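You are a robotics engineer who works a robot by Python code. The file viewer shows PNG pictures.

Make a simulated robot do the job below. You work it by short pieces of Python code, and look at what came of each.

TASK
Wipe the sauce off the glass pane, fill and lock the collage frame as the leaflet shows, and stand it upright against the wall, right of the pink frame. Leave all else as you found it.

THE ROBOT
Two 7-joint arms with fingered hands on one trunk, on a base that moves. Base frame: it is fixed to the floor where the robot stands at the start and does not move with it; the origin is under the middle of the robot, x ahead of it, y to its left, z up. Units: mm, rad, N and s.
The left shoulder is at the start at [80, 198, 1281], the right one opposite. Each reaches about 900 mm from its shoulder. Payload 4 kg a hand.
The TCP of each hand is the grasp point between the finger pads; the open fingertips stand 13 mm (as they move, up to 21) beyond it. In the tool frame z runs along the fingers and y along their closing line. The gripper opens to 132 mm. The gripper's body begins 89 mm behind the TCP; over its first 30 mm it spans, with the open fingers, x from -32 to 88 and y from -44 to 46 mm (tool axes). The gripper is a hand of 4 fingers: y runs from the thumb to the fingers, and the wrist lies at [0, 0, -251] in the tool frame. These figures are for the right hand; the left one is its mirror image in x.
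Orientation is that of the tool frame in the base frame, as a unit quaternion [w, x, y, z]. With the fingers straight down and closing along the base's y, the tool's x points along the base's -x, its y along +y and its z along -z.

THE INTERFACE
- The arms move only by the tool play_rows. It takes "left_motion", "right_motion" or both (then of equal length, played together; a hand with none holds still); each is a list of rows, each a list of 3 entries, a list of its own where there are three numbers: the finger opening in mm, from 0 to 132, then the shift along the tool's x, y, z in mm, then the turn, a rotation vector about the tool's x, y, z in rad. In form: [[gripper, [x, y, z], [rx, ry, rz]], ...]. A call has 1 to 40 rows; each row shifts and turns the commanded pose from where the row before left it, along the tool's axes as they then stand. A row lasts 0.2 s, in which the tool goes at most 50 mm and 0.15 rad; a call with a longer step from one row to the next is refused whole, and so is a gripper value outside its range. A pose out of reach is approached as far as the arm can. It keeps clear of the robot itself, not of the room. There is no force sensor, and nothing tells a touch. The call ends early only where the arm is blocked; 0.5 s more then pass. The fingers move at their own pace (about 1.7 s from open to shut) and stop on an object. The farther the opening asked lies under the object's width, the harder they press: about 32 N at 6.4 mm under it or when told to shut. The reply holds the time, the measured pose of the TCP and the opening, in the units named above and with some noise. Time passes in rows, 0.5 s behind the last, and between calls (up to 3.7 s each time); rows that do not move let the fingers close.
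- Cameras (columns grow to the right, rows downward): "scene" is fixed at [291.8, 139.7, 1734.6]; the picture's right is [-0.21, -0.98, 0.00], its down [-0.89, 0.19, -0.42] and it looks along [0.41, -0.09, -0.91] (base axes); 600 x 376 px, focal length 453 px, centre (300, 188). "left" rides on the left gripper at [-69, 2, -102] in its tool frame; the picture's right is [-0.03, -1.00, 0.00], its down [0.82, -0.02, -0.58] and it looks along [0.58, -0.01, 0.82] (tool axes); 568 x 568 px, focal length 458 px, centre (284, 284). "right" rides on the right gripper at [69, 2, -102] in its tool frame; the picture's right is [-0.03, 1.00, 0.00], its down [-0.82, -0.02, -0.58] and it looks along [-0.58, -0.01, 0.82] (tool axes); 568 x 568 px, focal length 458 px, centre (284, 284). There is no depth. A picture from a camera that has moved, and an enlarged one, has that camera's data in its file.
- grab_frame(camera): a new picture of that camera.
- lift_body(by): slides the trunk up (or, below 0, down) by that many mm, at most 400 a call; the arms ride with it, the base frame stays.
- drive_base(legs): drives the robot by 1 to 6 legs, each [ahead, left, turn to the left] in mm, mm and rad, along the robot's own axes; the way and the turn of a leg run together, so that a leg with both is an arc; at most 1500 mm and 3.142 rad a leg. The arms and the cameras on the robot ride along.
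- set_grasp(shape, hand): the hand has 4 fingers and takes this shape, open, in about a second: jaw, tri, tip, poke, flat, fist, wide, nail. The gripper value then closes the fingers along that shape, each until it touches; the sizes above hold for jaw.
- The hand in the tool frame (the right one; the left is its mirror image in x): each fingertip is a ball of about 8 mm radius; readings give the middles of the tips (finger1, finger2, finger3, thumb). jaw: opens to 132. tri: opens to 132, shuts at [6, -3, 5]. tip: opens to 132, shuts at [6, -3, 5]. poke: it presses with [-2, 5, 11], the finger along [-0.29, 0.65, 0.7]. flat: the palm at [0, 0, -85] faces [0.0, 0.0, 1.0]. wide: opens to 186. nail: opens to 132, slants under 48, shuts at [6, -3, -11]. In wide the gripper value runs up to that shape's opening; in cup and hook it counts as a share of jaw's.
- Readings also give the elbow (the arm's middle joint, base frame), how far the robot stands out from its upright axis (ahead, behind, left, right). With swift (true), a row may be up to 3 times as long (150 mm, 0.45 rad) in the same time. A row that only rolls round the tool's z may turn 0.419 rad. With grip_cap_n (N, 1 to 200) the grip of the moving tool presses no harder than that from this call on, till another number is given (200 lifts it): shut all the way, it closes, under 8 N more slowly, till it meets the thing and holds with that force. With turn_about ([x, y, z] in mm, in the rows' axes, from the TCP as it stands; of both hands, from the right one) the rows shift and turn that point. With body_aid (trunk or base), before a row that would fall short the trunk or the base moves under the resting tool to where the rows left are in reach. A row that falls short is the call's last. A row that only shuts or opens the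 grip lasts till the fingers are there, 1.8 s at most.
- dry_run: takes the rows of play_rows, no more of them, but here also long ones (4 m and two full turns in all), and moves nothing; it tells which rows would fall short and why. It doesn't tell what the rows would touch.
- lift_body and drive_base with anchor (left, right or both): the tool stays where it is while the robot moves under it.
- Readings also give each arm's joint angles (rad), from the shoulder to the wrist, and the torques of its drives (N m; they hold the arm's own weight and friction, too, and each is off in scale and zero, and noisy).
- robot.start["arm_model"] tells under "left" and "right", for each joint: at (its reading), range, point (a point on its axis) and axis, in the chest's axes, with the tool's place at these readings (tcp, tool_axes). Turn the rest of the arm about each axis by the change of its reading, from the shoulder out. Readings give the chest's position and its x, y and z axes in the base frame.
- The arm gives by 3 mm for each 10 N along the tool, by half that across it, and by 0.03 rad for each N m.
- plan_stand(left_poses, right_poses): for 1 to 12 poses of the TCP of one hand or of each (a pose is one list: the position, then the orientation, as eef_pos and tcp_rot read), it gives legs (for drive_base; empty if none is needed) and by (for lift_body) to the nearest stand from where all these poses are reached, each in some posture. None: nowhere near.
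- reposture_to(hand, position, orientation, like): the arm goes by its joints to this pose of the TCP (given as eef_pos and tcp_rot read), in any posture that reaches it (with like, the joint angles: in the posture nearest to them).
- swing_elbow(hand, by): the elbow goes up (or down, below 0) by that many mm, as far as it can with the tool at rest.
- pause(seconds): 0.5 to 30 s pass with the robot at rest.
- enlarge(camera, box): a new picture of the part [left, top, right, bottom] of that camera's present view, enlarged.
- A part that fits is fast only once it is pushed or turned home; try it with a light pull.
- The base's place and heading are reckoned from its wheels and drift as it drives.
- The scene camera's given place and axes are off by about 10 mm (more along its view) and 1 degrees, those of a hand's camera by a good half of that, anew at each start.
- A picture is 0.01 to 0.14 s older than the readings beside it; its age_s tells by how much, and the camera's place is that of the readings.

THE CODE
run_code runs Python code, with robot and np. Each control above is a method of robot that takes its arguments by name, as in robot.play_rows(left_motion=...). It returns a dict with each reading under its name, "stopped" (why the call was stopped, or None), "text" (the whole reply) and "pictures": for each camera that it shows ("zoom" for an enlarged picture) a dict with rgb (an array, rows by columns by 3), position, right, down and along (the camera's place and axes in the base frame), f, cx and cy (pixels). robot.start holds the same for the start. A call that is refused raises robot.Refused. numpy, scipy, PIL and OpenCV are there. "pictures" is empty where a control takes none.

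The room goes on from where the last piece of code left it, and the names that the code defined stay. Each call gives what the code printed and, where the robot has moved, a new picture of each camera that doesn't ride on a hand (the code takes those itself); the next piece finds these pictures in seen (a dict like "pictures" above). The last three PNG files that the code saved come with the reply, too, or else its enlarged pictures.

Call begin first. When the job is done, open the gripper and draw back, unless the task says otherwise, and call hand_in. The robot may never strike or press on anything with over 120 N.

Request:
begin()

```text
The code runs in /workdir/runs/start0.
time_s: 0.0
left_eef_pos: [352.2, 396.3, 857.7]
left_tcp_rot: [-0.002, 0.0, 1.0, -0.001]
left_opening: 131.8
left_shape: jaw
left_fingertips: [[-18.0, 73.4, 5.6], [17.5, 73.7, 5.0], [18.1, -74.2, 4.4], [-18.3, -73.6, 5.7]]
left_joint angles: [0.63, -0.656, 1.372, 1.185, 0.942, -2.445, 1.883]
left_joint torques: [0.75, 6.74, 12.34, 5.68, 0.01, 0.13, -0.11]
left_elbow: [106.2, 216.4, 1045.4]
right_eef_pos: [388.3, -15.1, 952.0]
right_tcp_rot: [0.0, 0.0, 1.0, 0.0]
right_opening: 132.0
right_shape: jaw
right_fingertips: [[17.9, 73.6, 4.3], [-17.8, 74.3, 5.2], [-18.1, -74.7, 5.6], [17.8, -74.6, 4.5]]
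right_joint angles: [-0.532, -0.592, 1.653, 1.0, 1.847, 2.861, 0.81]
right_joint torques: [0.09, 7.74, 11.77, 5.88, 0.08, -0.03, -0.02]
right_elbow: [140.6, -163.8, 1091.2]
trunk travel left (down, up): [-690.0, 150.0]
robot x, y, heading: [0.6, -3.3, 0.004]
stands out: [449.0, 275.0, 479.0, 323.0]
chest position: [1.2, 0.9, 1280.3]
chest axes: [[1.0, 0.0, -0.0011], [0.0, 1.0, -0.0007], [0.0011, 0.0007, 1.0]]
at 0 s; pictures: scene
```

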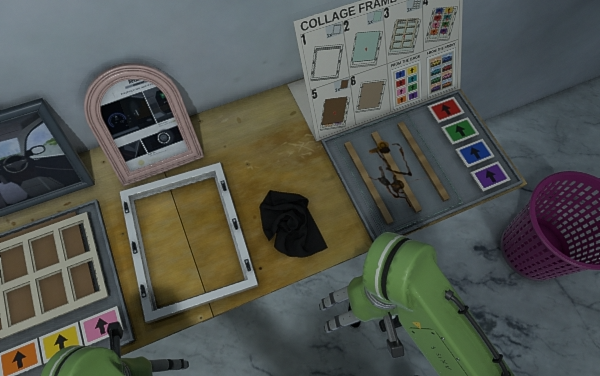

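```python
print(robot.start.keys())
print(robot.start['arm_model'])
from PIL import Image
def save(p,name,scale=1):
    im=Image.fromarray(np.asarray(p['rgb']).astype(np.uint8))
    if scale!=1: im=im.resize((int(im.width*scale),int(im.height*scale)),Image.LANCZOS)
    im.save(name)
r=robot.enlarge(camera='scene',box=[285,0,475,145])
p=r['pictures']['zoom']; print(p['rgb'].shape, {k:v for k,v in p.items() if k!='rgb'})
save(p,'a.png')
r=robot.enlarge(camera='scene',box=[320,80,540,250]); save(r['pictures']['zoom'],'b.png')
r=robot.enlarge(camera='scene',box=[0,150,280,376]); save(r['pictures']['zoom'],'c.png')
```

```text
dict_keys(['stopped', 'text', 'time_s', 'left_eef_pos', 'left_tcp_rot', 'left_opening', 'left_shape', 'left_fingertips', 'left_joint angles', 'left_joint torques', 'left_elbow', 'right_eef_pos', 'right_tcp_rot', 'right_opening', 'right_shape', 'right_fingertips', 'right_joint angles', 'right_joint torques', 'right_elbow', 'trunk travel left (down, up)', 'robot x, y, heading', 'stands out', 'chest position', 'chest axes', 'pictures', 'arm_model'])
{'left': {'at': [0.63076, -0.65537, 1.37183, 1.18595, 0.943, -2.44556, 1.88321], 'range': [[-1.8675, 1.8675], [-1.15192, 2.16421], [-0.45379, 1.65806], [0.03491, 2.56563], [-2.86234, 2.86234], [-2.86234, 2.86234], [-3.00197, 3.00197]], 'point': [[78.4, 196.6, 100.4], [78.5, 196.6, 0.4], [-4.0, 136.4, -132.9], [107.1, 217.5, -235.7], [191.2, 278.9, -237.9], [349.5, 394.5, -170.0], [349.6, 394.6, -240.0]], 'axis': [[-0.0011, -0.0007, 1.0], [0.5897, -0.8076, 0.0001], [0.5897, -0.8076, 0.0001], [0.5897, -0.8076, 0.0001], [-0.7633, -0.5573, -0.3268], [-0.2668, -0.8246, 0.4989], [-0.0013, -0.0011, 1.0]], 'slides': [False, False, False, False, False, False, False], 'tcp': [349.9, 394.8, -421.4], 'tool_axes': [[-1.0,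 0.0001, -0.0013], [0.0001, 1.0, 0.0011], [0.0013, 0.0011, -1.0]]}, 'right': {'at': [-0.53285, -0.59184, 1.653, 0.9999, 1.84726, 2.86007, 0.80931], 'range': [[-1.8675, 1.8675], [-1.15192, 2.16421], [-0.45379, 1.65806], [0.03491, 2.56563], [-2.86234, 2.86234], [-2.86234, 2.86234], [-3.00197, 3.00197]], 'point': [[78.4, -198.5, 100.1], [78.5, -198.4, 0.1], [-2.0, -245.9, -139.4], [139.4, -162.5, -189.7], [228.2, -110.1, -175.4], [385.8, -17.2, -77.4], [385.9, -17.1, -147.4]], 'axis': [[0.0011, 0.0007, -1.0], [0.508, -0.8613, 0.0], [0.508, -0.8613, 0.0], [0.508, -0.8613, 0.0], [0.7594, 0.4479, 0.4719], [0.5983, 0.6274, -0.4984], [0.0016, 0.0014, -1.0]], 'slides': [False, False, False, False, False, False, False], 'tcp': [386.2, -16.8, -328.8], 'tool_axes': [[-1.0, 0.0001, -0.0016], [0.0001, 1.0, 0.0013], [0.0016, 0.0014, -1.0]]}}
(376, 600, 3) {'position': array([ 291.8,  139.7, 1734.6]), 'right': array([-0.2112, -0.9774,  0.    ]), 'down': array([-0.888 ,  0.1919, -0.4179]), 'along': array([ 0.4085, -0.0883, -0.9085]), 'f': 1175.8, 'cx': 92.6, 'cy': 487.5, 'age_s': 0.076}
at 0 s; pictures: a.png, b.png, c.png
```

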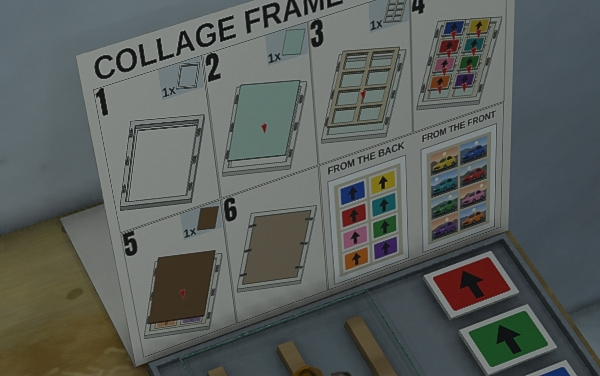

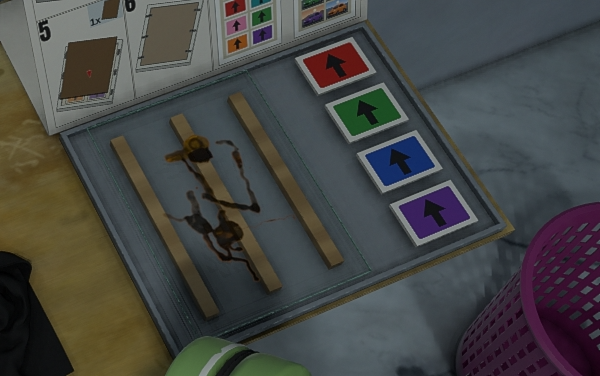

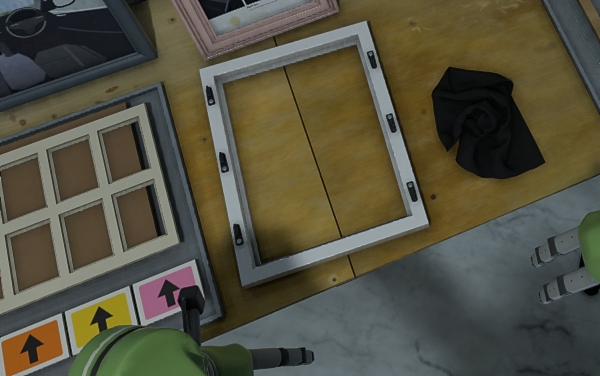

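```python
r=robot.enlarge(camera='scene',box=[385,45,465,115]); save(r['pictures']['zoom'],'a.png',1.6)
r=robot.enlarge(camera='scene',box=[295,15,395,85]); save(r['pictures']['zoom'],'b.png',1.6)
r=robot.enlarge(camera='scene',box=[380,0,470,60]); save(r['pictures']['zoom'],'c.png',1.6)
```

```text
at 0 s; pictures: a.png, b.png, c.png
```

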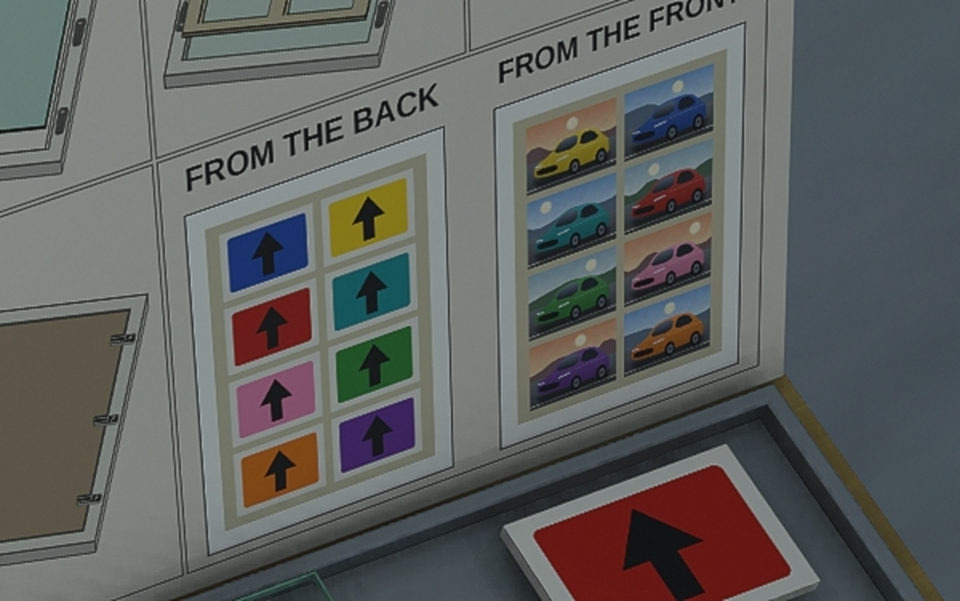

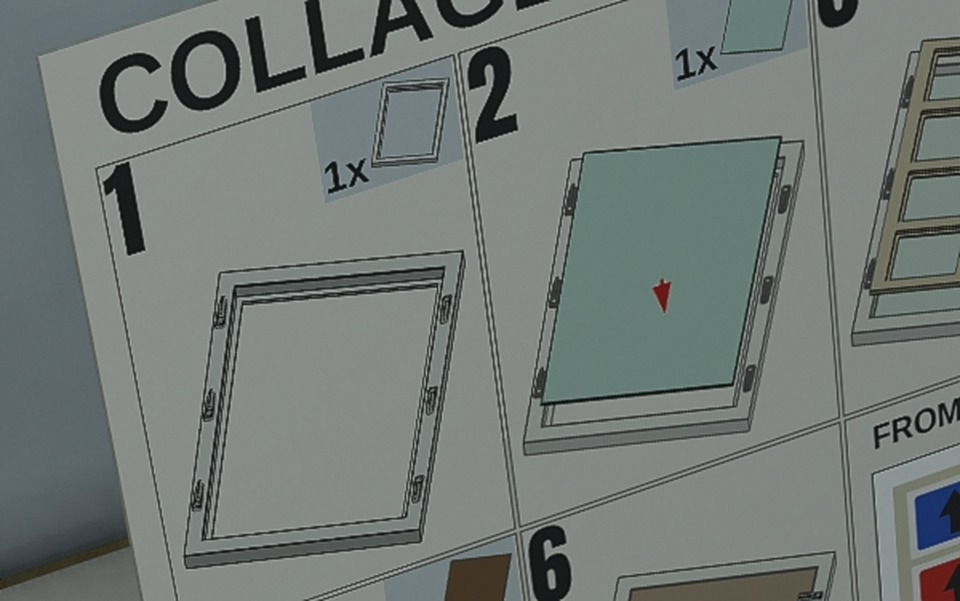

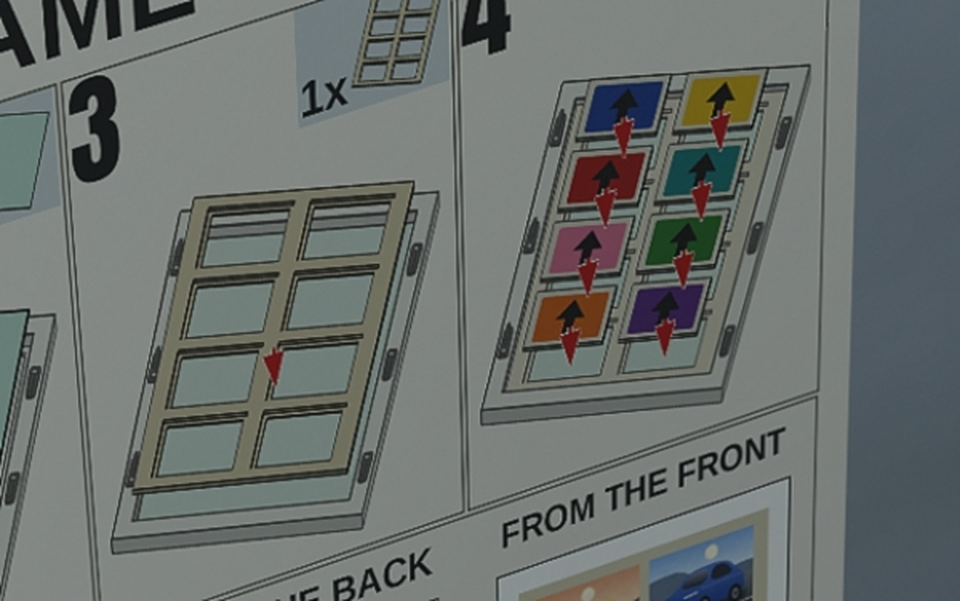

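```python
r=robot.enlarge(camera='scene',box=[305,70,400,140]); save(r['pictures']['zoom'],'a.png',1.6)
r=robot.grab_frame(camera='left'); p=r['pictures']['left']; save(p,'b.png',1.5); print({k:v for k,v in p.items() if k!='rgb'})
r=robot.grab_frame(camera='right'); p=r['pictures']['right']; save(p,'c.png',1.5); print({k:v for k,v in p.items() if k!='rgb'})
print(r['text'])
```

```text
{'position': array([421.5, 398.1, 959.8]), 'right': array([ 0.0261, -0.9997,  0.001 ]), 'down': array([-0.8156, -0.0207,  0.5783]), 'along': array([-0.5781, -0.0159, -0.8158]), 'f': 458.2, 'cx': 284.0, 'cy': 284.0, 'age_s': 0.073}
{'position': array([ 319.9,  -13.7, 1053.1]), 'right': array([2.640e-02, 9.997e-01, 7.000e-04]), 'down': array([ 0.8158, -0.022 ,  0.578 ]), 'along': array([ 0.5778, -0.0146, -0.816 ]), 'f': 458.2, 'cx': 284.0, 'cy': 284.0, 'age_s': 0.089}
taken
at 0 s; pictures: a.png, b.png, c.png
```

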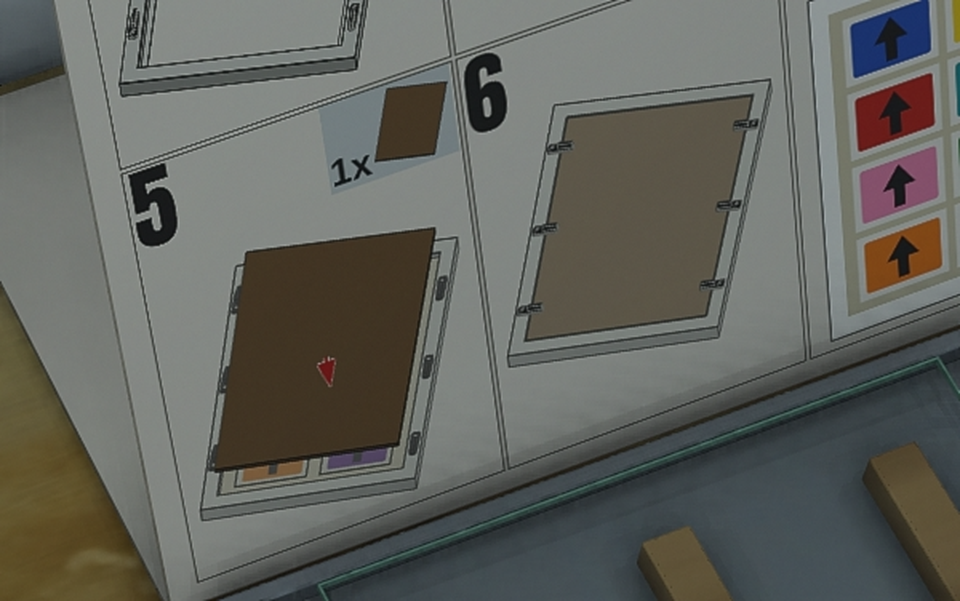

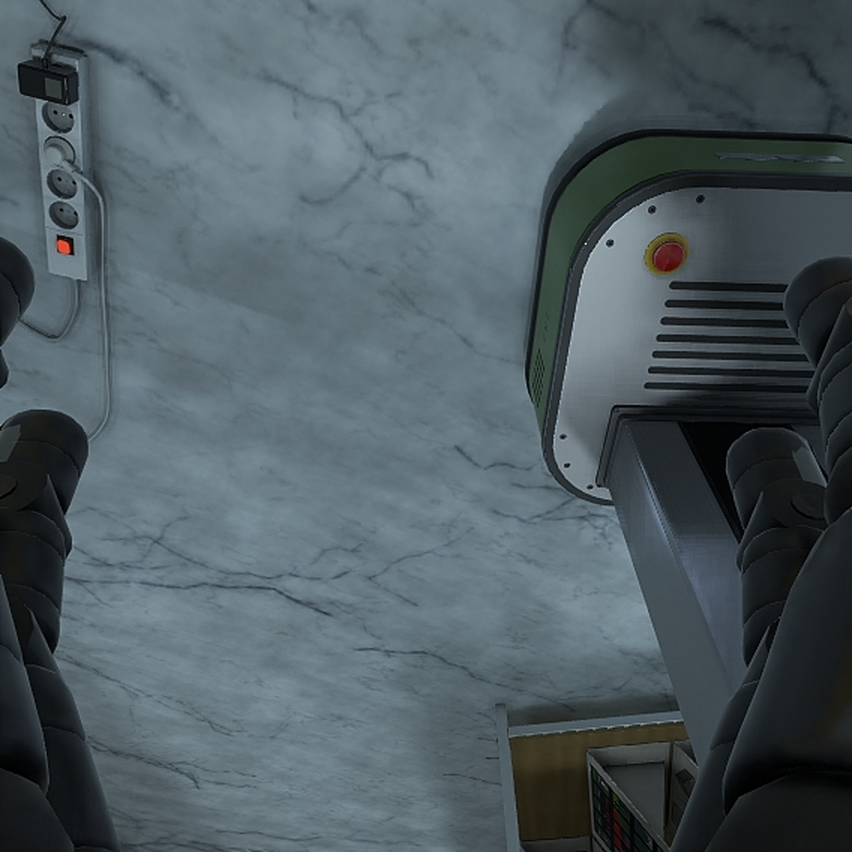

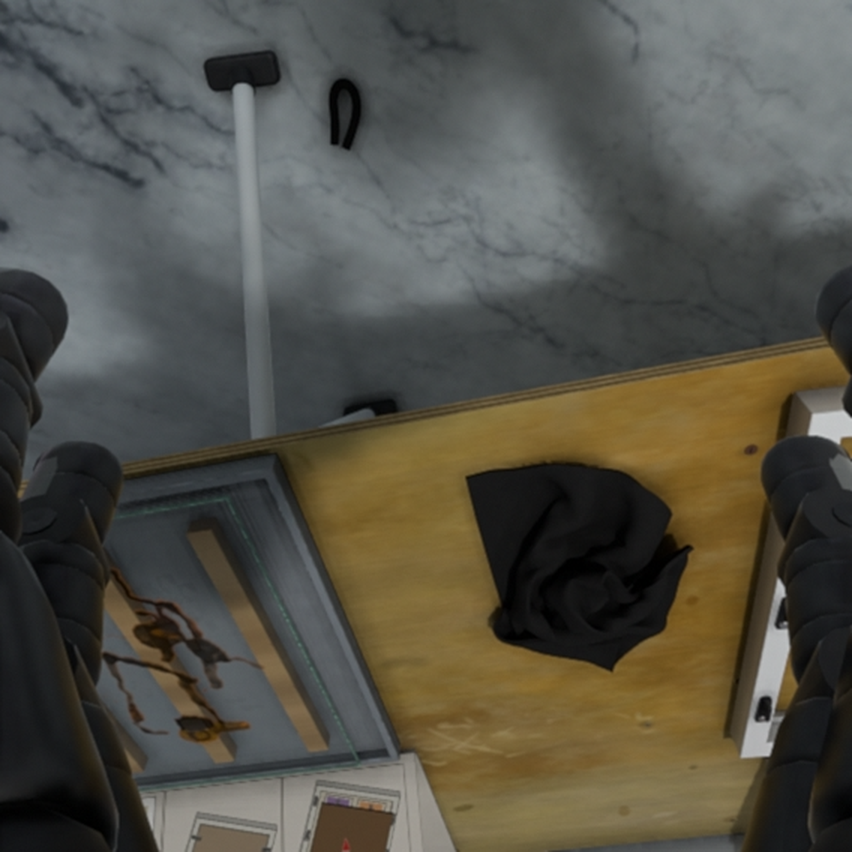

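```python
import numpy as np, cv2
from scipy.spatial.transform import Rotation as Rot
np.set_printoptions(precision=2,suppress=True,linewidth=160)
def ray(p,u,v):
    d=np.array(p['along'])+np.array(p['right'])*(u-p['cx'])/p['f']+np.array(p['down'])*(v-p['cy'])/p['f']
    return np.array(p['position'],float), d/np.linalg.norm(d)
def onz(p,u,v,z):
    o,d=ray(p,u,v); return o+d*(z-o[2])/d[2]
def proj(p,X):
    d=np.array(X,float)-np.array(p['position']); zz=d@np.array(p['along'])
    return np.stack([p['cx']+p['f']*(d@np.array(p['right']))/zz, p['cy']+p['f']*(d@np.array(p['down']))/zz],-1)
def tri(obs):
    A=np.zeros((3,3));b=np.zeros(3);rs=[]
    for p,u,v in obs:
        o,d=ray(p,u,v);M=np.eye(3)-np.outer(d,d);A+=M;b+=M@o;rs.append((o,M))
    X=np.linalg.solve(A,b)
    return X,[round(float(np.linalg.norm(M@(X-o))),1) for o,M in rs]
S0=robot.start['pictures']['scene']; R0=p
print(tri([(S0,327,247),(R0,467/1.5,477/1.5)]))
print(tri([(S0,270,190),(R0,612/1.5,670/1.5)]))
print(tri([(S0,221,163),(R0,740/1.5,757/1.5)]))
print(tri([(S0,258,281),(R0,795/1.5,392/1.5)]))
print(tri([(S0,263,268),(R0,751/1.5,450/1.5)]))
for n,(u,v) in dict(tableR=(527,183),tableFront=(130,351),tableBack=(288,84),tableBack2=(90,150)).items(): print(n,onz(S0,u,v,750))
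```

```text
(array([586.38,   8.54, 728.58]), [4.4, 4.4])
(array([744.61, 111.22, 754.46]), [4.4, 4.4])
(array([831.21, 214.48, 771.94]), [3.4, 3.4])
(array([536.12, 184.61, 729.36]), [5.1, 5.1])
(array([563.65, 165.73, 740.41]), [0.6, 0.6])
tableR [ 632.26 -491.83  750.  ]
tableFront [448.45 462.55 750.  ]
tableBack [1040.3    10.73  750.  ]
tableBack2 [946.43 532.33 750.  ]
at 0 s; pictures: none, as the robot has not moved
```

```python
import json,pickle,os
def q2R(q): return Rot.from_quat([q[1],q[2],q[3],q[0]]).as_matrix()
def R2q(R):
    q=Rot.from_matrix(R).as_quat(); return [float(q[3]),float(q[0]),float(q[1]),float(q[2])]
def Rx(a): return Rot.from_rotvec([a,0,0]).as_matrix()
def Ry(a): return Rot.from_rotvec([0,a,0]).as_matrix()
def Rz(a): return Rot.from_rotvec([0,0,a]).as_matrix()
RD=np.diag([-1.,1,-1])
D=np.pi/180
ST={'last':robot.start}
def meas(h,r=None):
    r=r or ST['last']; return np.array(r[h+'_eef_pos'],float),q2R(r[h+'_tcp_rot'])
CMD={h:meas(h) for h in('left','right')}
GR={'left':132.,'right':132.}
def upd(r):
    if 'left_eef_pos' in r: ST['last']=r
    return r
def sync(hs=('left','right')):
    for h in hs: CMD[h]=meas(h)
def mkrows(p0,R0,p1,R1,g,n):
    rv=Rot.from_matrix(R0.T@R1).as_rotvec(); rows=[]; R=R0
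    for i in range(n):
        d=R.T@((p1-p0)/n)
        rows.append([float(g),[float(x) for x in d],[float(x) for x in rv/n]])
        R=R@Rot.from_rotvec(rv/n).as_matrix()
    return rows
def nsteps(p0,R0,p1,R1,v,w):
    return max(1,int(np.ceil(np.linalg.norm(p1-p0)/v-1e-9)),int(np.ceil(Rot.from_matrix(R0.T@R1).magnitude()/w-1e-9)))
def apply_rows(p,R,rows):
    p=p.copy()
    for g,d,rv in rows:
        p=p+R@np.array(d); R=R@Rot.from_rotvec(rv).as_matrix()
    return p,R
def show(r=None,hs=('left','right')):
    r=r or ST['last']
    for h in hs:
        p,R=meas(h,r); 
        print(h,'pos',p,'err',p-CMD[h][0],'rot err',Rot.from_matrix(R@CMD[h][1].T).as_rotvec()/D,'open',r[h+'_opening'],'q',r[h+'_joint angles'],'elb',r[h+'_elbow'])
    print('stopped',r.get('stopped'),'t',r['time_s'],'base',r['robot x, y, heading'],'chest',r['chest position'])
class Stop(Exception): pass
def play(rows,**kw):
    # rows: dict hand-> list
    n=len(next(iter(rows.values())))
    for i in range(0,n,40):
        a={h+'_motion':rows[h][i:i+40] for h in rows}
        r=upd(robot.play_rows(**a,**kw))
        for h in rows:
            CMD[h]=apply_rows(*CMD[h],rows[h][i:i+40]); GR[h]=rows[h][i:i+40][-1][0]
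        if r.get('stopped'):
            print('STOPPED:',r['stopped']); print(r['text'][:600]); show(r); sync(list(rows)); raise Stop(r['stopped'])
    return r
def path_rows(way,v=30,w=0.12):
    # way: list of dict hand->(p,R,g)
    hs=list(way[0]); cur={h:CMD[h] for h in hs}; g={h:GR[h] for h in hs}; rows={h:[] for h in hs}
    for wp in way:
        t={}
        for h in hs:
            p,R,gg=wp[h]
            t[h]=(cur[h][0] if p is None else np.array(p,float), cur[h][1] if R is None else R)
            if gg is not None: g[h]=gg
        n=max(nsteps(*cur[h],*t[h],v,w) for h in hs)
        for h in hs:
            rows[h]+=mkrows(*cur[h],*t[h],g[h],n); cur[h]=t[h]
    return rows
def go(h,p=None,R=None,g=None,v=30,w=0.12,**kw): return play(path_rows([{h:(p,R,g)}],v,w),**kw)
def gop(h,pts,v=30,w=0.12,**kw): return play(path_rows([{h:x} for x in pts],v,w),**kw)
def go2(l,r,v=30,w=0.12,**kw): return play(path_rows([{'left':l,'right':r}],v,w),**kw)
def dry(h,pts,v=50,w=0.15):
    cur=CMD[h]; rows=[]
    for p,R in pts:
        t=(np.array(p,float),R); rows+=mkrows(*cur,*t,GR[h],1); cur=t
    r=robot.dry_run(**{h+'_motion':rows}); return r['text']
def grab(c): 
    return robot.grab_frame(camera=c)['pictures'][c]
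P=[]
for i in range(5):
    r=upd(robot.pause(seconds=0.5)); P.append(np.r_[r['left_eef_pos'],r['right_eef_pos'],r['left_tcp_rot']])
print(np.array(P).round(4).tolist()); 
print(robot.grab_frame(camera='left').keys())
print(dry('left',[([352,396,1000],RD),([520,450,1080],Rz(0.19)@Ry(-35*D)@RD)]))
print((Ry(-35*D)@RD))
```

```text
[[351.9, 396.2, 858.0, 388.0, -15.2, 952.4, -0.002, 0.0, 1.0, -0.001], [352.0, 396.1, 857.9, 388.2, -15.3, 952.1, -0.002, 0.0, 1.0, -0.001], [352.1, 396.1, 857.8, 388.3, -15.3, 952.0, -0.002, 0.0, 1.0, -0.001], [352.0, 396.1, 857.9, 388.2, -15.3, 952.1, -0.002, 0.0, 1.0, -0.001], [351.9, 396.2, 858.0, 388.1, -15.3, 952.2, -0.002, 0.0, 1.0, -0.001]]
dict_keys(['stopped', 'text', 'taken', 'pictures'])
left hand would fall short: row 1, 2 (row 1: joint 3, 6 at its end (1 is at the shoulder); short by 55.0 mm and 0.0 rad; another posture of the arm reaches the last pose; with body_aid the robot looks for a place from which the rows are in reach)
left fingertips at the last pose, as now bent (base frame): [[521.0, 524.0, 1088.0], [492.0, 519.0, 1067.0], [520.0, 374.0, 1067.0], [549.0, 379.0, 1088.0]]
[[-0.82  0.    0.57]
 [ 0.    1.    0.  ]
 [-0.57  0.   -0.82]]
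at 3 s; pictures: scene
```

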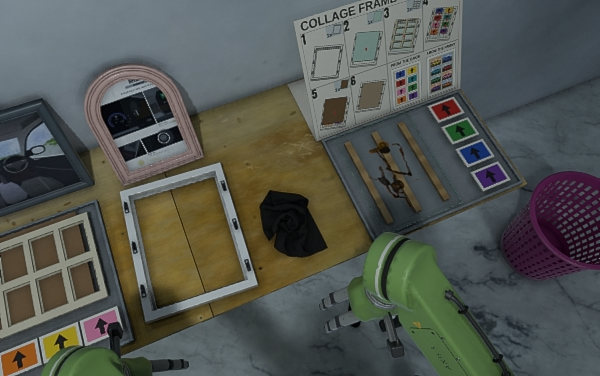

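```python
from scipy.optimize import least_squares
AM=robot.start['arm_model']
def fk(h,q,full=False):
    m=AM[h]; R=np.eye(3); t=np.zeros(3); pts=[]
    for i in range(7):
        a=np.array(m['axis'][i]); a=a/np.linalg.norm(a); p=np.array(m['point'][i])
        pts.append(R@p+t)
        Ri=Rot.from_rotvec(a*(q[i]-m['at'][i])).as_matrix()
        t=R@(p-Ri@p)+t; R=R@Ri
    P=R@np.array(m['tcp'])+t; Rt=R@np.array(m['tool_axes']).T
    return (P,Rt,np.array(pts)) if full else (P,Rt)
def chest(r=None):
    r=r or ST['last']; return np.array(r['chest position'],float),np.array(r['chest axes'],float).T
def ik(h,p,R,q0=None,ch=None,margin=0.03):
    cp,cR=ch or chest(); pl=cR.T@(np.array(p,float)-cp); Rl=cR.T@R
    rg=np.array(AM[h]['range']); lo=rg[:,0]+margin; hi=rg[:,1]-margin
    q0=np.clip(np.array(q0 if q0 is not None else ST['last'][h+'_joint angles']),lo+1e-4,hi-1e-4)
    def f(q):
        P,Rt=fk(h,q); return np.r_[(P-pl),200*Rot.from_matrix(Rt@Rl.T).as_rotvec(),0.05*(q-q0)]
    s=least_squares(f,q0,bounds=(lo,hi),max_nfev=60)
    return s.x,float(np.linalg.norm(s.fun[:6]))
def ikall(h,p,R,ch=None,n=12):
    rg=np.array(AM[h]['range']); out=[]; rs=np.random.RandomState(0)
    for i in range(n):
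        q,e=ik(h,p,R,rs.uniform(rg[:,0],rg[:,1])*0.8,ch)
        if e<1: out.append(q)
    return out
for h in('left','right'):
    P,R=fk(h,ST['last'][h+'_joint angles']); cp,cR=chest(); print(cR@P+cp)
r=upd(robot.lift_body(by=100)); show(); sync()
print(dry('left',[([520,450,1080],Rz(0.19)@Ry(-35*D)@RD)]))
print(ik('left',[520,450,1080],Rz(0.19)@Ry(-35*D)@RD))
p=grab('scene'); print(p['position'])
```

```text
[350.34 395.75 858.66]
[386.86 -16.41 951.16]
left pos [351.4 394.8 957.3] err [-0.8 -1.5 99.6] rot err [0. 0. 0.] open 131.8 q [0.63, -0.665, 1.395, 1.171, 0.944, -2.447, 1.885] elb [109.5, 218.1, 1145.7]
right pos [ 387.4  -14.9 1049.9] err [-0.9  0.2 97.9] rot err [0. 0. 0.] open 132.0 q [-0.532, -0.597, 1.67, 0.986, 1.841, 2.866, 0.803] elb [141.9, -161.6, 1191.5]
stopped None t 4.3 base [0.6, -3.3, 0.004] chest [2.4, 1.9, 1377.1]
every row is in reach
left fingertips at the last pose, as now bent (base frame): [[522.0, 526.0, 1088.0], [493.0, 521.0, 1068.0], [521.0, 375.0, 1067.0], [550.0, 381.0, 1088.0]]
(array([ 0.65, -0.36,  1.29,  1.22,  0.88, -1.94,  1.82]), 1.0600370672389304e-05)
[ 291.8  139.7 1734.6]
at 4 s; pictures: scene
```

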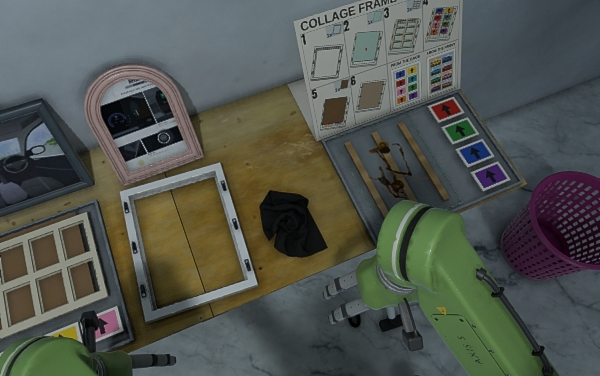

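```python
LOOKL=Rz(0.19)@Ry(-35*D)@RD
go('left',[520,520,1050],LOOKL); show()
PIC={}
PIC['L1']=grab('left'); save(PIC['L1'],'a.png',1.6); print(PIC['L1']['position'])
```

```text
left pos [ 518.   520.5 1050.6] err [-2.   0.5  0.6] rot err [ 0.   -0.09 -0.18] open 131.8 q [0.787, -0.182, 1.162, 1.07, 0.918, -1.845, 1.63] elb [169.7, 290.9, 1147.3]
right pos [ 388.5  -13.8 1050.9] err [1.1 1.1 1. ] rot err [-0.11  0.    0.  ] open 132.0 q [-0.534, -0.597, 1.674, 0.986, 1.841, 2.866, 0.803] elb [142.4, -161.7, 1193.2]
stopped None t 6.9 base [0.6, -3.3, 0.004] chest [3.5, 2.7, 1378.8]
[ 516.6  522.1 1174.1]
at 7 s; pictures: scene, a.png
```

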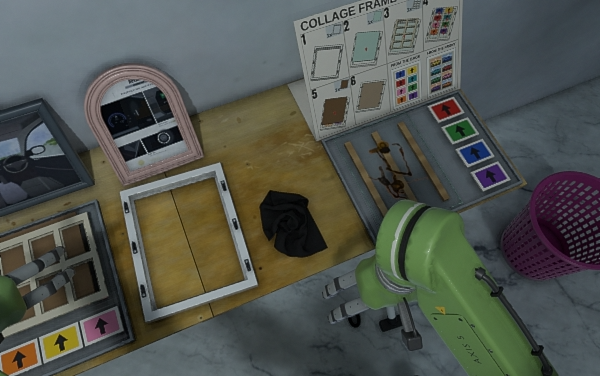

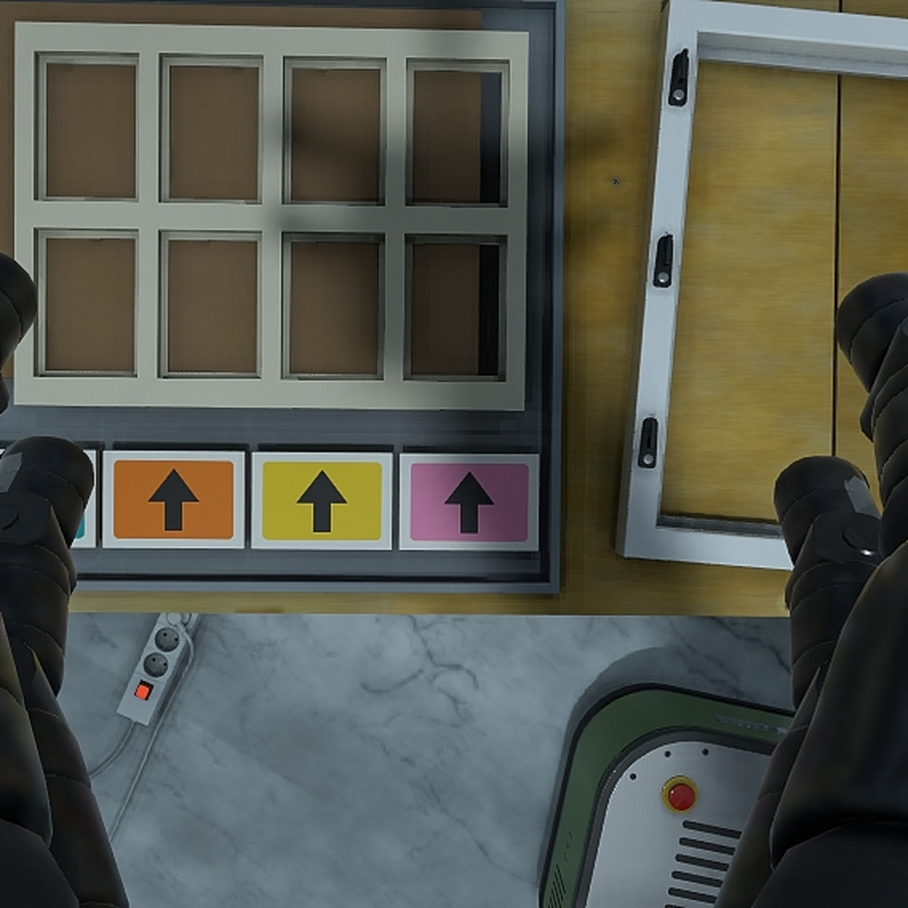

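```python
go('left',[560,660,1060],LOOKL); show(hs=['left'])
PIC['L2']=grab('left'); save(PIC['L2'],'a.png',1.6)
R=Rz(0.19)@Ry(-75*D)@RD
print(dry('left',[([450,600,900],R)]))
```

```text
left pos [ 559.5  660.2 1063.5] err [-0.5  0.2  3.5] rot err [-0.11 -0.1  -0.21] open 131.8 q [0.916, 0.475, 0.782, 0.63, 0.92, -1.7, 1.393] elb [231.3, 397.4, 1208.9]
stopped None t 8.5 base [0.6, -3.3, 0.004] chest [3.2, 1.4, 1376.5]
every row is in reach
left fingertips at the last pose, as now bent (base frame): [[445.0, 675.0, 919.0], [436.0, 674.0, 884.0], [464.0, 528.0, 883.0], [473.0, 530.0, 918.0]]
at 9 s; pictures: scene, a.png
```

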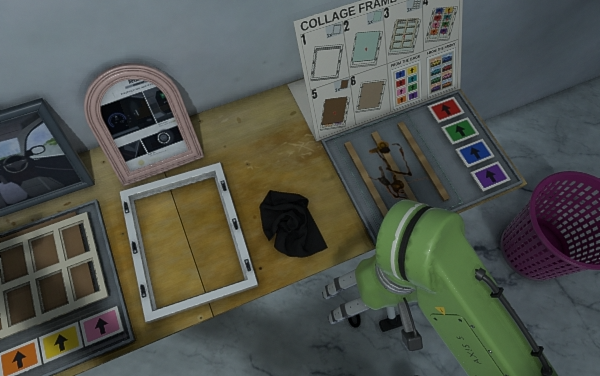

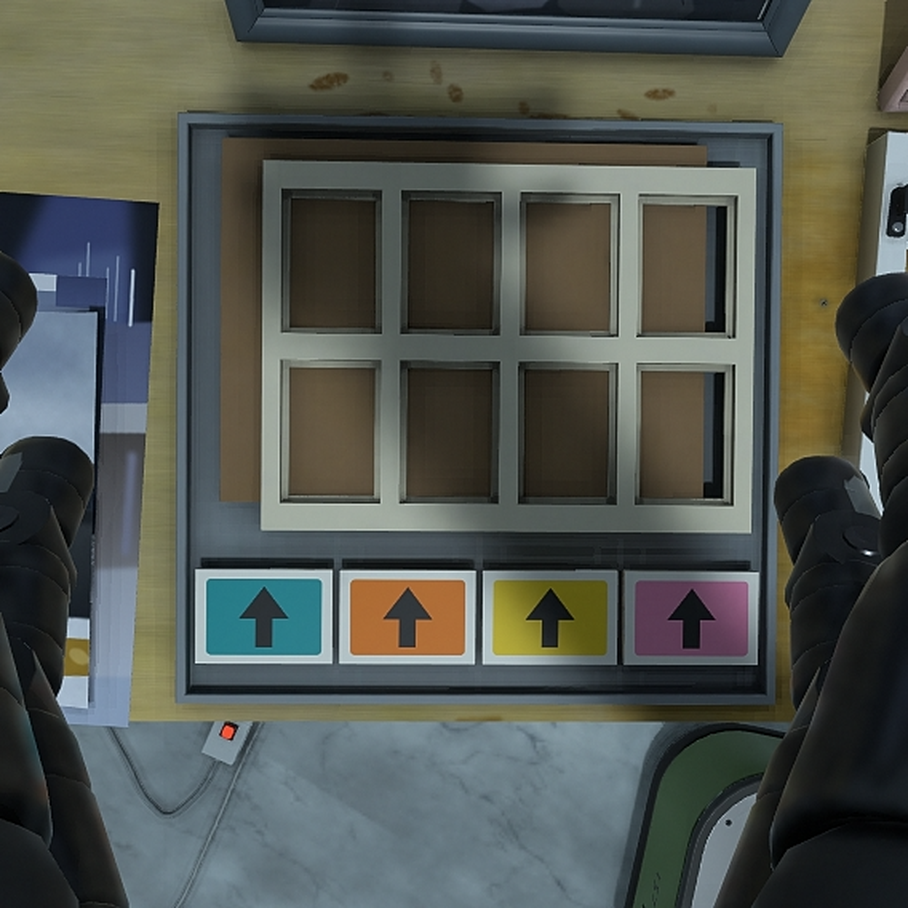

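```python
R=Rz(0.19)@Ry(-75*D)@RD
go('left',[450,600,1000],R); go('left',[400,600,860],R); show(hs=['left'])
PIC['L3']=grab('left'); save(PIC['L3'],'a.png',1.6)
```

```text
left pos [400.6 598.9 862.6] err [ 0.6 -1.1  2.6] rot err [ 0.18 -0.45  0.07] open 131.8 q [1.347, -0.026, 0.379, 0.874, 1.819, -1.297, 0.096] elb [102.3, 279.0, 1063.2]
stopped None t 11.6 base [0.6, -3.3, 0.004] chest [1.6, 1.4, 1375.5]
at 12 s; pictures: scene, a.png
```

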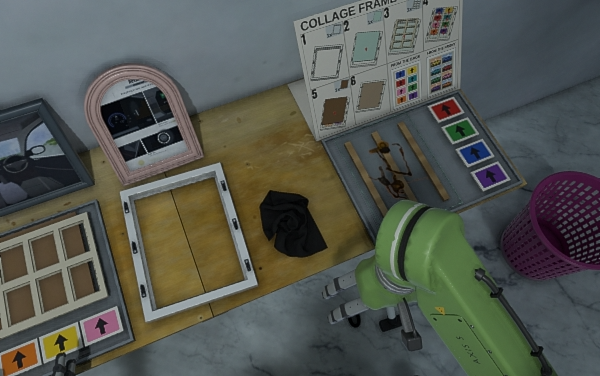

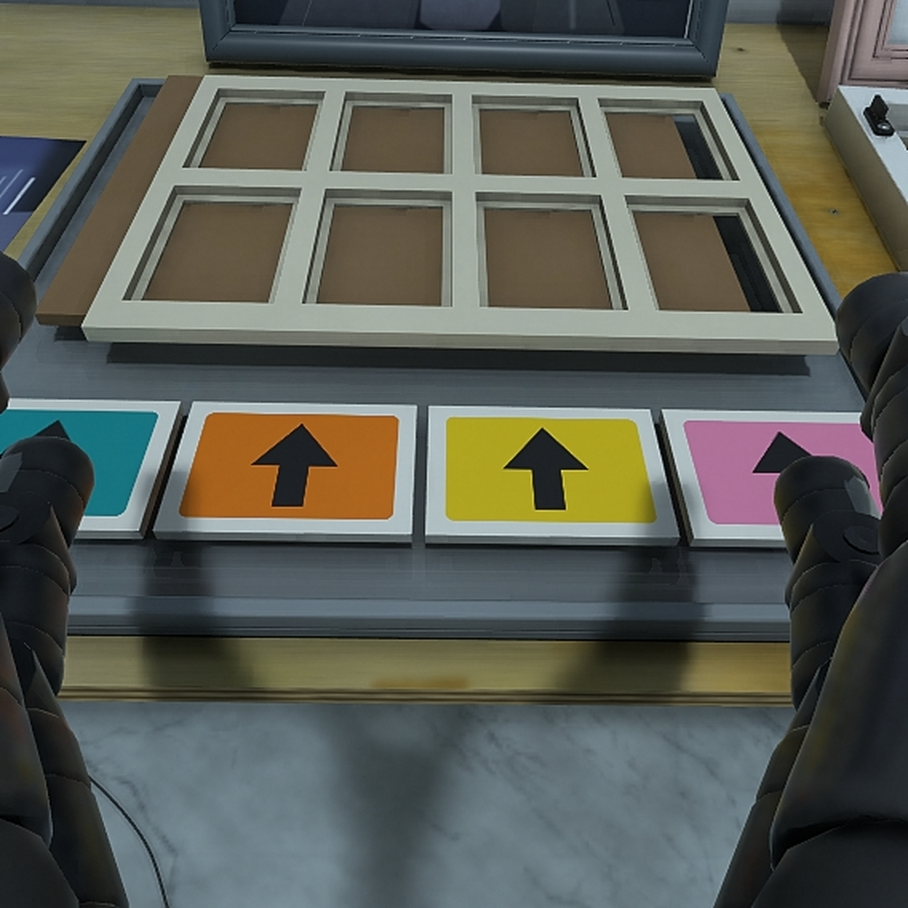

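```python
R=Rz(0.19)@Ry(-95*D)@RD
print(dry('left',[([350,640,770],R)]))
go('left',[340,620,860],R); go('left',[340,640,760],R); show(hs=['left'])
PIC['L4']=grab('left'); save(PIC['L4'],'a.png',1.6); print(PIC['L4']['position'])
def zoom(c,box,name,s=1.6):
    p=robot.enlarge(camera=c,box=[int(b) for b in box])['pictures']['zoom']; save(p,name,s); return p
z=zoom('left',[0,0,284,200],'b.png'); z=zoom('left',[284,0,568,200],'c.png')
```

```text
left hand would fall short: row 1 (row 1: the arm is stretched; short by 65.0 mm and 0.209 rad; the last pose is in reach with the trunk moved by -200.0 mm; with body_aid the robot looks for a place from which the rows are in reach)
left fingertips at the last pose, as now bent (base frame): [[340.0, 714.0, 790.0], [343.0, 715.0, 755.0], [371.0, 570.0, 754.0], [368.0, 569.0, 790.0]]
left pos [349.3 617.9 859.7] err [  9.3 -22.1  99.7] rot err [-0.05  2.39  0.  ] open 131.8 q [1.515, 0.443, 0.059, 0.274, 2.309, -1.724, -0.295] elb [88.0, 380.8, 1089.3]
stopped None t 14.2 base [0.6, -3.3, 0.004] chest [2.7, 1.6, 1375.0]
[244.2 600.9 923.6]
at 14 s; pictures: scene, a.png, b.png, c.png
```

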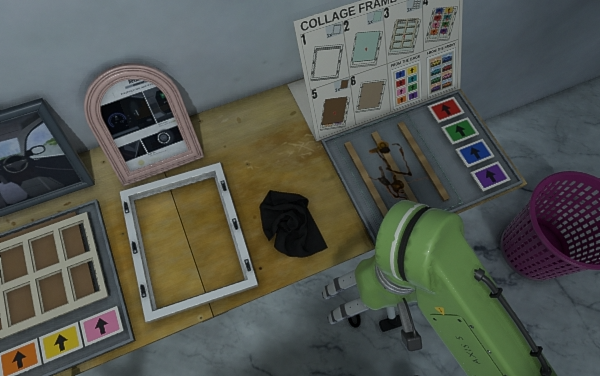

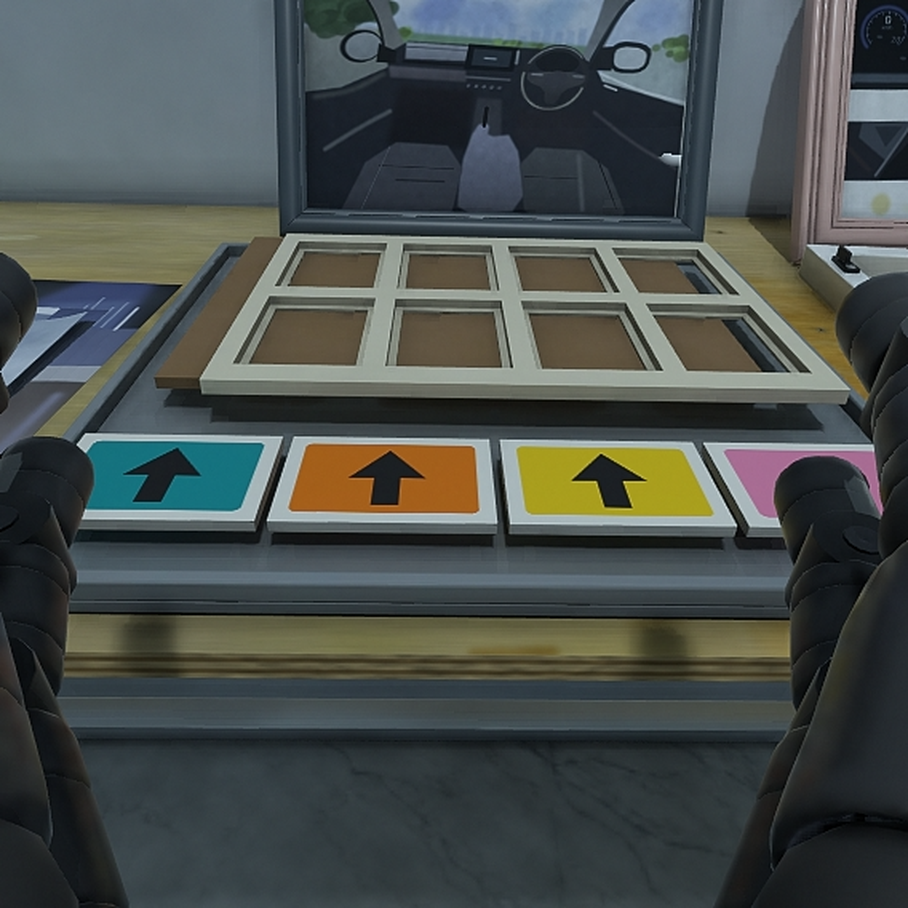

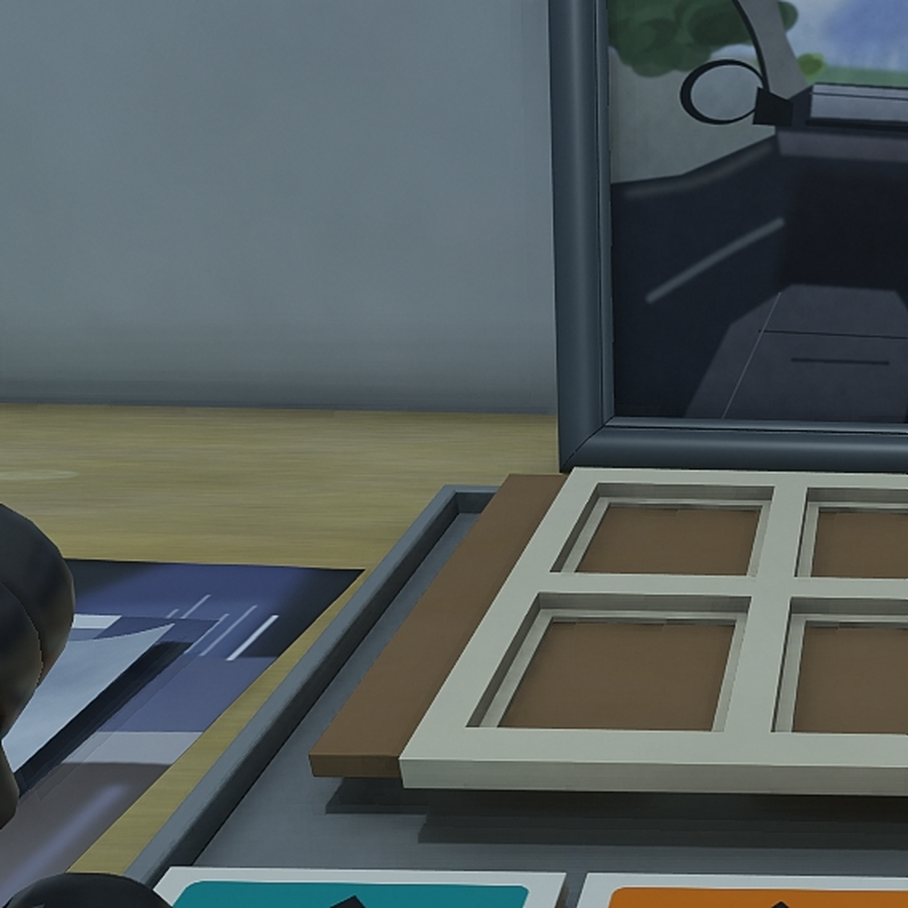

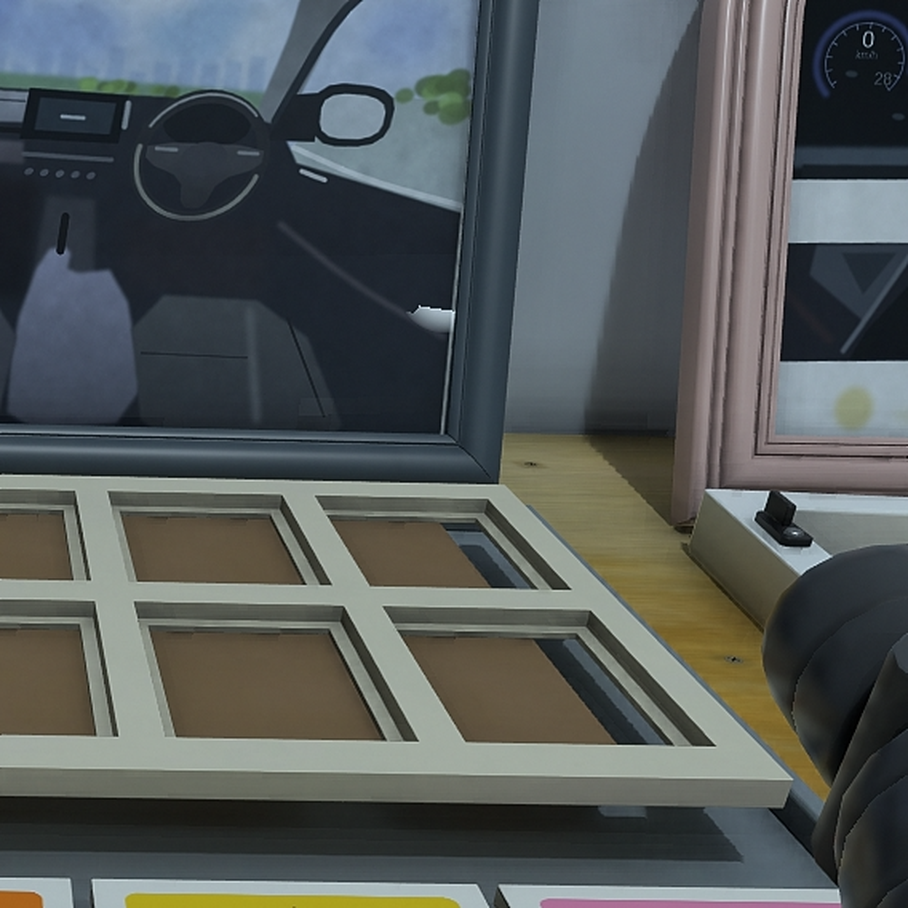

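```python
print(ST['last']['text'])
sync()
def play(rows,tol=8,**kw):
    n=len(next(iter(rows.values())))
    for i in range(0,n,40):
        a={h+'_motion':rows[h][i:i+40] for h in rows}
        r=upd(robot.play_rows(**a,**kw))
        for h in rows:
            CMD[h]=apply_rows(*CMD[h],rows[h][i:i+40]); GR[h]=rows[h][i:i+40][-1][0]
        head=r['text'].split('time_s')[0]
        if r.get('stopped') or 'short' in r['text'] or any(np.linalg.norm(meas(h)[0]-CMD[h][0])>tol for h in rows):
            print('PROBLEM:',r.get('stopped')); print(r['text'][:400], '...', r['text'][-400:]); show(r,list(rows)); 
            if r.get('stopped') or 'short' in r['text']: sync(list(rows))
            raise Stop(r['stopped'])
    return r
def lift(by,**kw):
    r=upd(robot.lift_body(by=float(by),**kw)); 
    if r.get('stopped'): print('STOPPED',r['stopped'])
    r=upd(robot.pause(seconds=0.5)); sync(); return r
```

```text
time_s: 14.2
left_eef_pos: [349.3, 617.9, 859.7]
left_tcp_rot: [0.72, -0.063, 0.688, 0.071]
left_opening: 131.8
left_shape: jaw
left_fingertips: [[-18.0, 73.4, 5.6], [17.5, 73.7, 5.0], [18.1, -74.2, 4.4], [-18.3, -73.6, 5.7]]
left_joint angles: [1.515, 0.443, 0.059, 0.274, 2.309, -1.724, -0.295]
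left_joint torques: [1.01, 13.35, 8.6, 3.26, 0.79, -0.17, -0.08]
left_elbow: [88.0, 380.8, 1089.3]
left hand out of reach, approached as far as the arm can: row 1 (row 1: the arm is stretched; short by 23.0 mm and 0.0 rad)
right_eef_pos: [389.2, -14.8, 1049.4]
right_tcp_rot: [0.0, 0.0, 1.0, -0.001]
right_opening: 132.0
right_shape: jaw
right_fingertips: [[17.9, 73.6, 4.3], [-17.8, 74.3, 5.2], [-18.1, -74.7, 5.6], [17.8, -74.6, 4.5]]
right_joint angles: [-0.532, -0.595, 1.681, 0.979, 1.829, 2.88, 0.791]
right_joint torques: [-0.1, 7.08, 11.9, 6.25, 0.06, 0.0, -0.03]
right_elbow: [141.5, -160.8, 1186.0]
left joints allow a turn about the tool's z of: [2.618, -3.316]
trunk travel left (down, up): [-787.0, 53.0]
robot x, y, heading: [0.6, -3.3, 0.004]
stands out: [450.0, 275.0, 702.0, 322.0]
chest position: [2.7, 1.6, 1375.0]
chest axes: [[1.0, 0.0, -0.0009], [0.0, 1.0, -0.0014], [0.0009, 0.0014, 1.0]]
at 14 s; pictures: none, as the robot has not moved
```

```python
R=Rz(0.19)@Ry(-100*D)@RD
go('left',[350,600,940],R)
lift(-200); show()
go('left',[345,640,725],R); show(hs=['left'])
PIC['L5']=grab('left'); save(PIC['L5'],'a.png',1.6); print(PIC['L5']['position'])
z=zoom('left',[40,0,300,200],'b.png'); z=zoom('left',[284,0,568,200],'c.png')
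```

```text
left pos [345.4 596.9 741.7] err [0. 0. 0.] rot err [0. 0. 0.] open 131.8 q [1.508, 0.131, 0.052, 0.983, 2.347, -1.696, 0.07] elb [83.4, 285.0, 855.7]
right pos [387.1 -14.6 849.4] err [0. 0. 0.] rot err [0. 0. 0.] open 132.0 q [-0.532, -0.59, 1.662, 0.991, 1.838, 2.871, 0.799] elb [142.7, -161.3, 993.1]
stopped None t 18.7 base [0.6, -3.3, 0.004] chest [1.2, 1.4, 1177.7]
left pos [345.5 640.8 724.6] err [ 0.5  0.8 -0.4] rot err [-0.1  -0.28 -0.14] open 131.8 q [1.513, 0.435, -0.075, 0.621, 2.409, -1.775, -0.075] elb [89.4, 361.6, 880.9]
stopped None t 19.5 base [0.6, -3.3, 0.004] chest [0.8, 1.7, 1177.5]
[235.6 621.7 774.3]
at 19 s; pictures: scene, a.png, b.png, c.png
```

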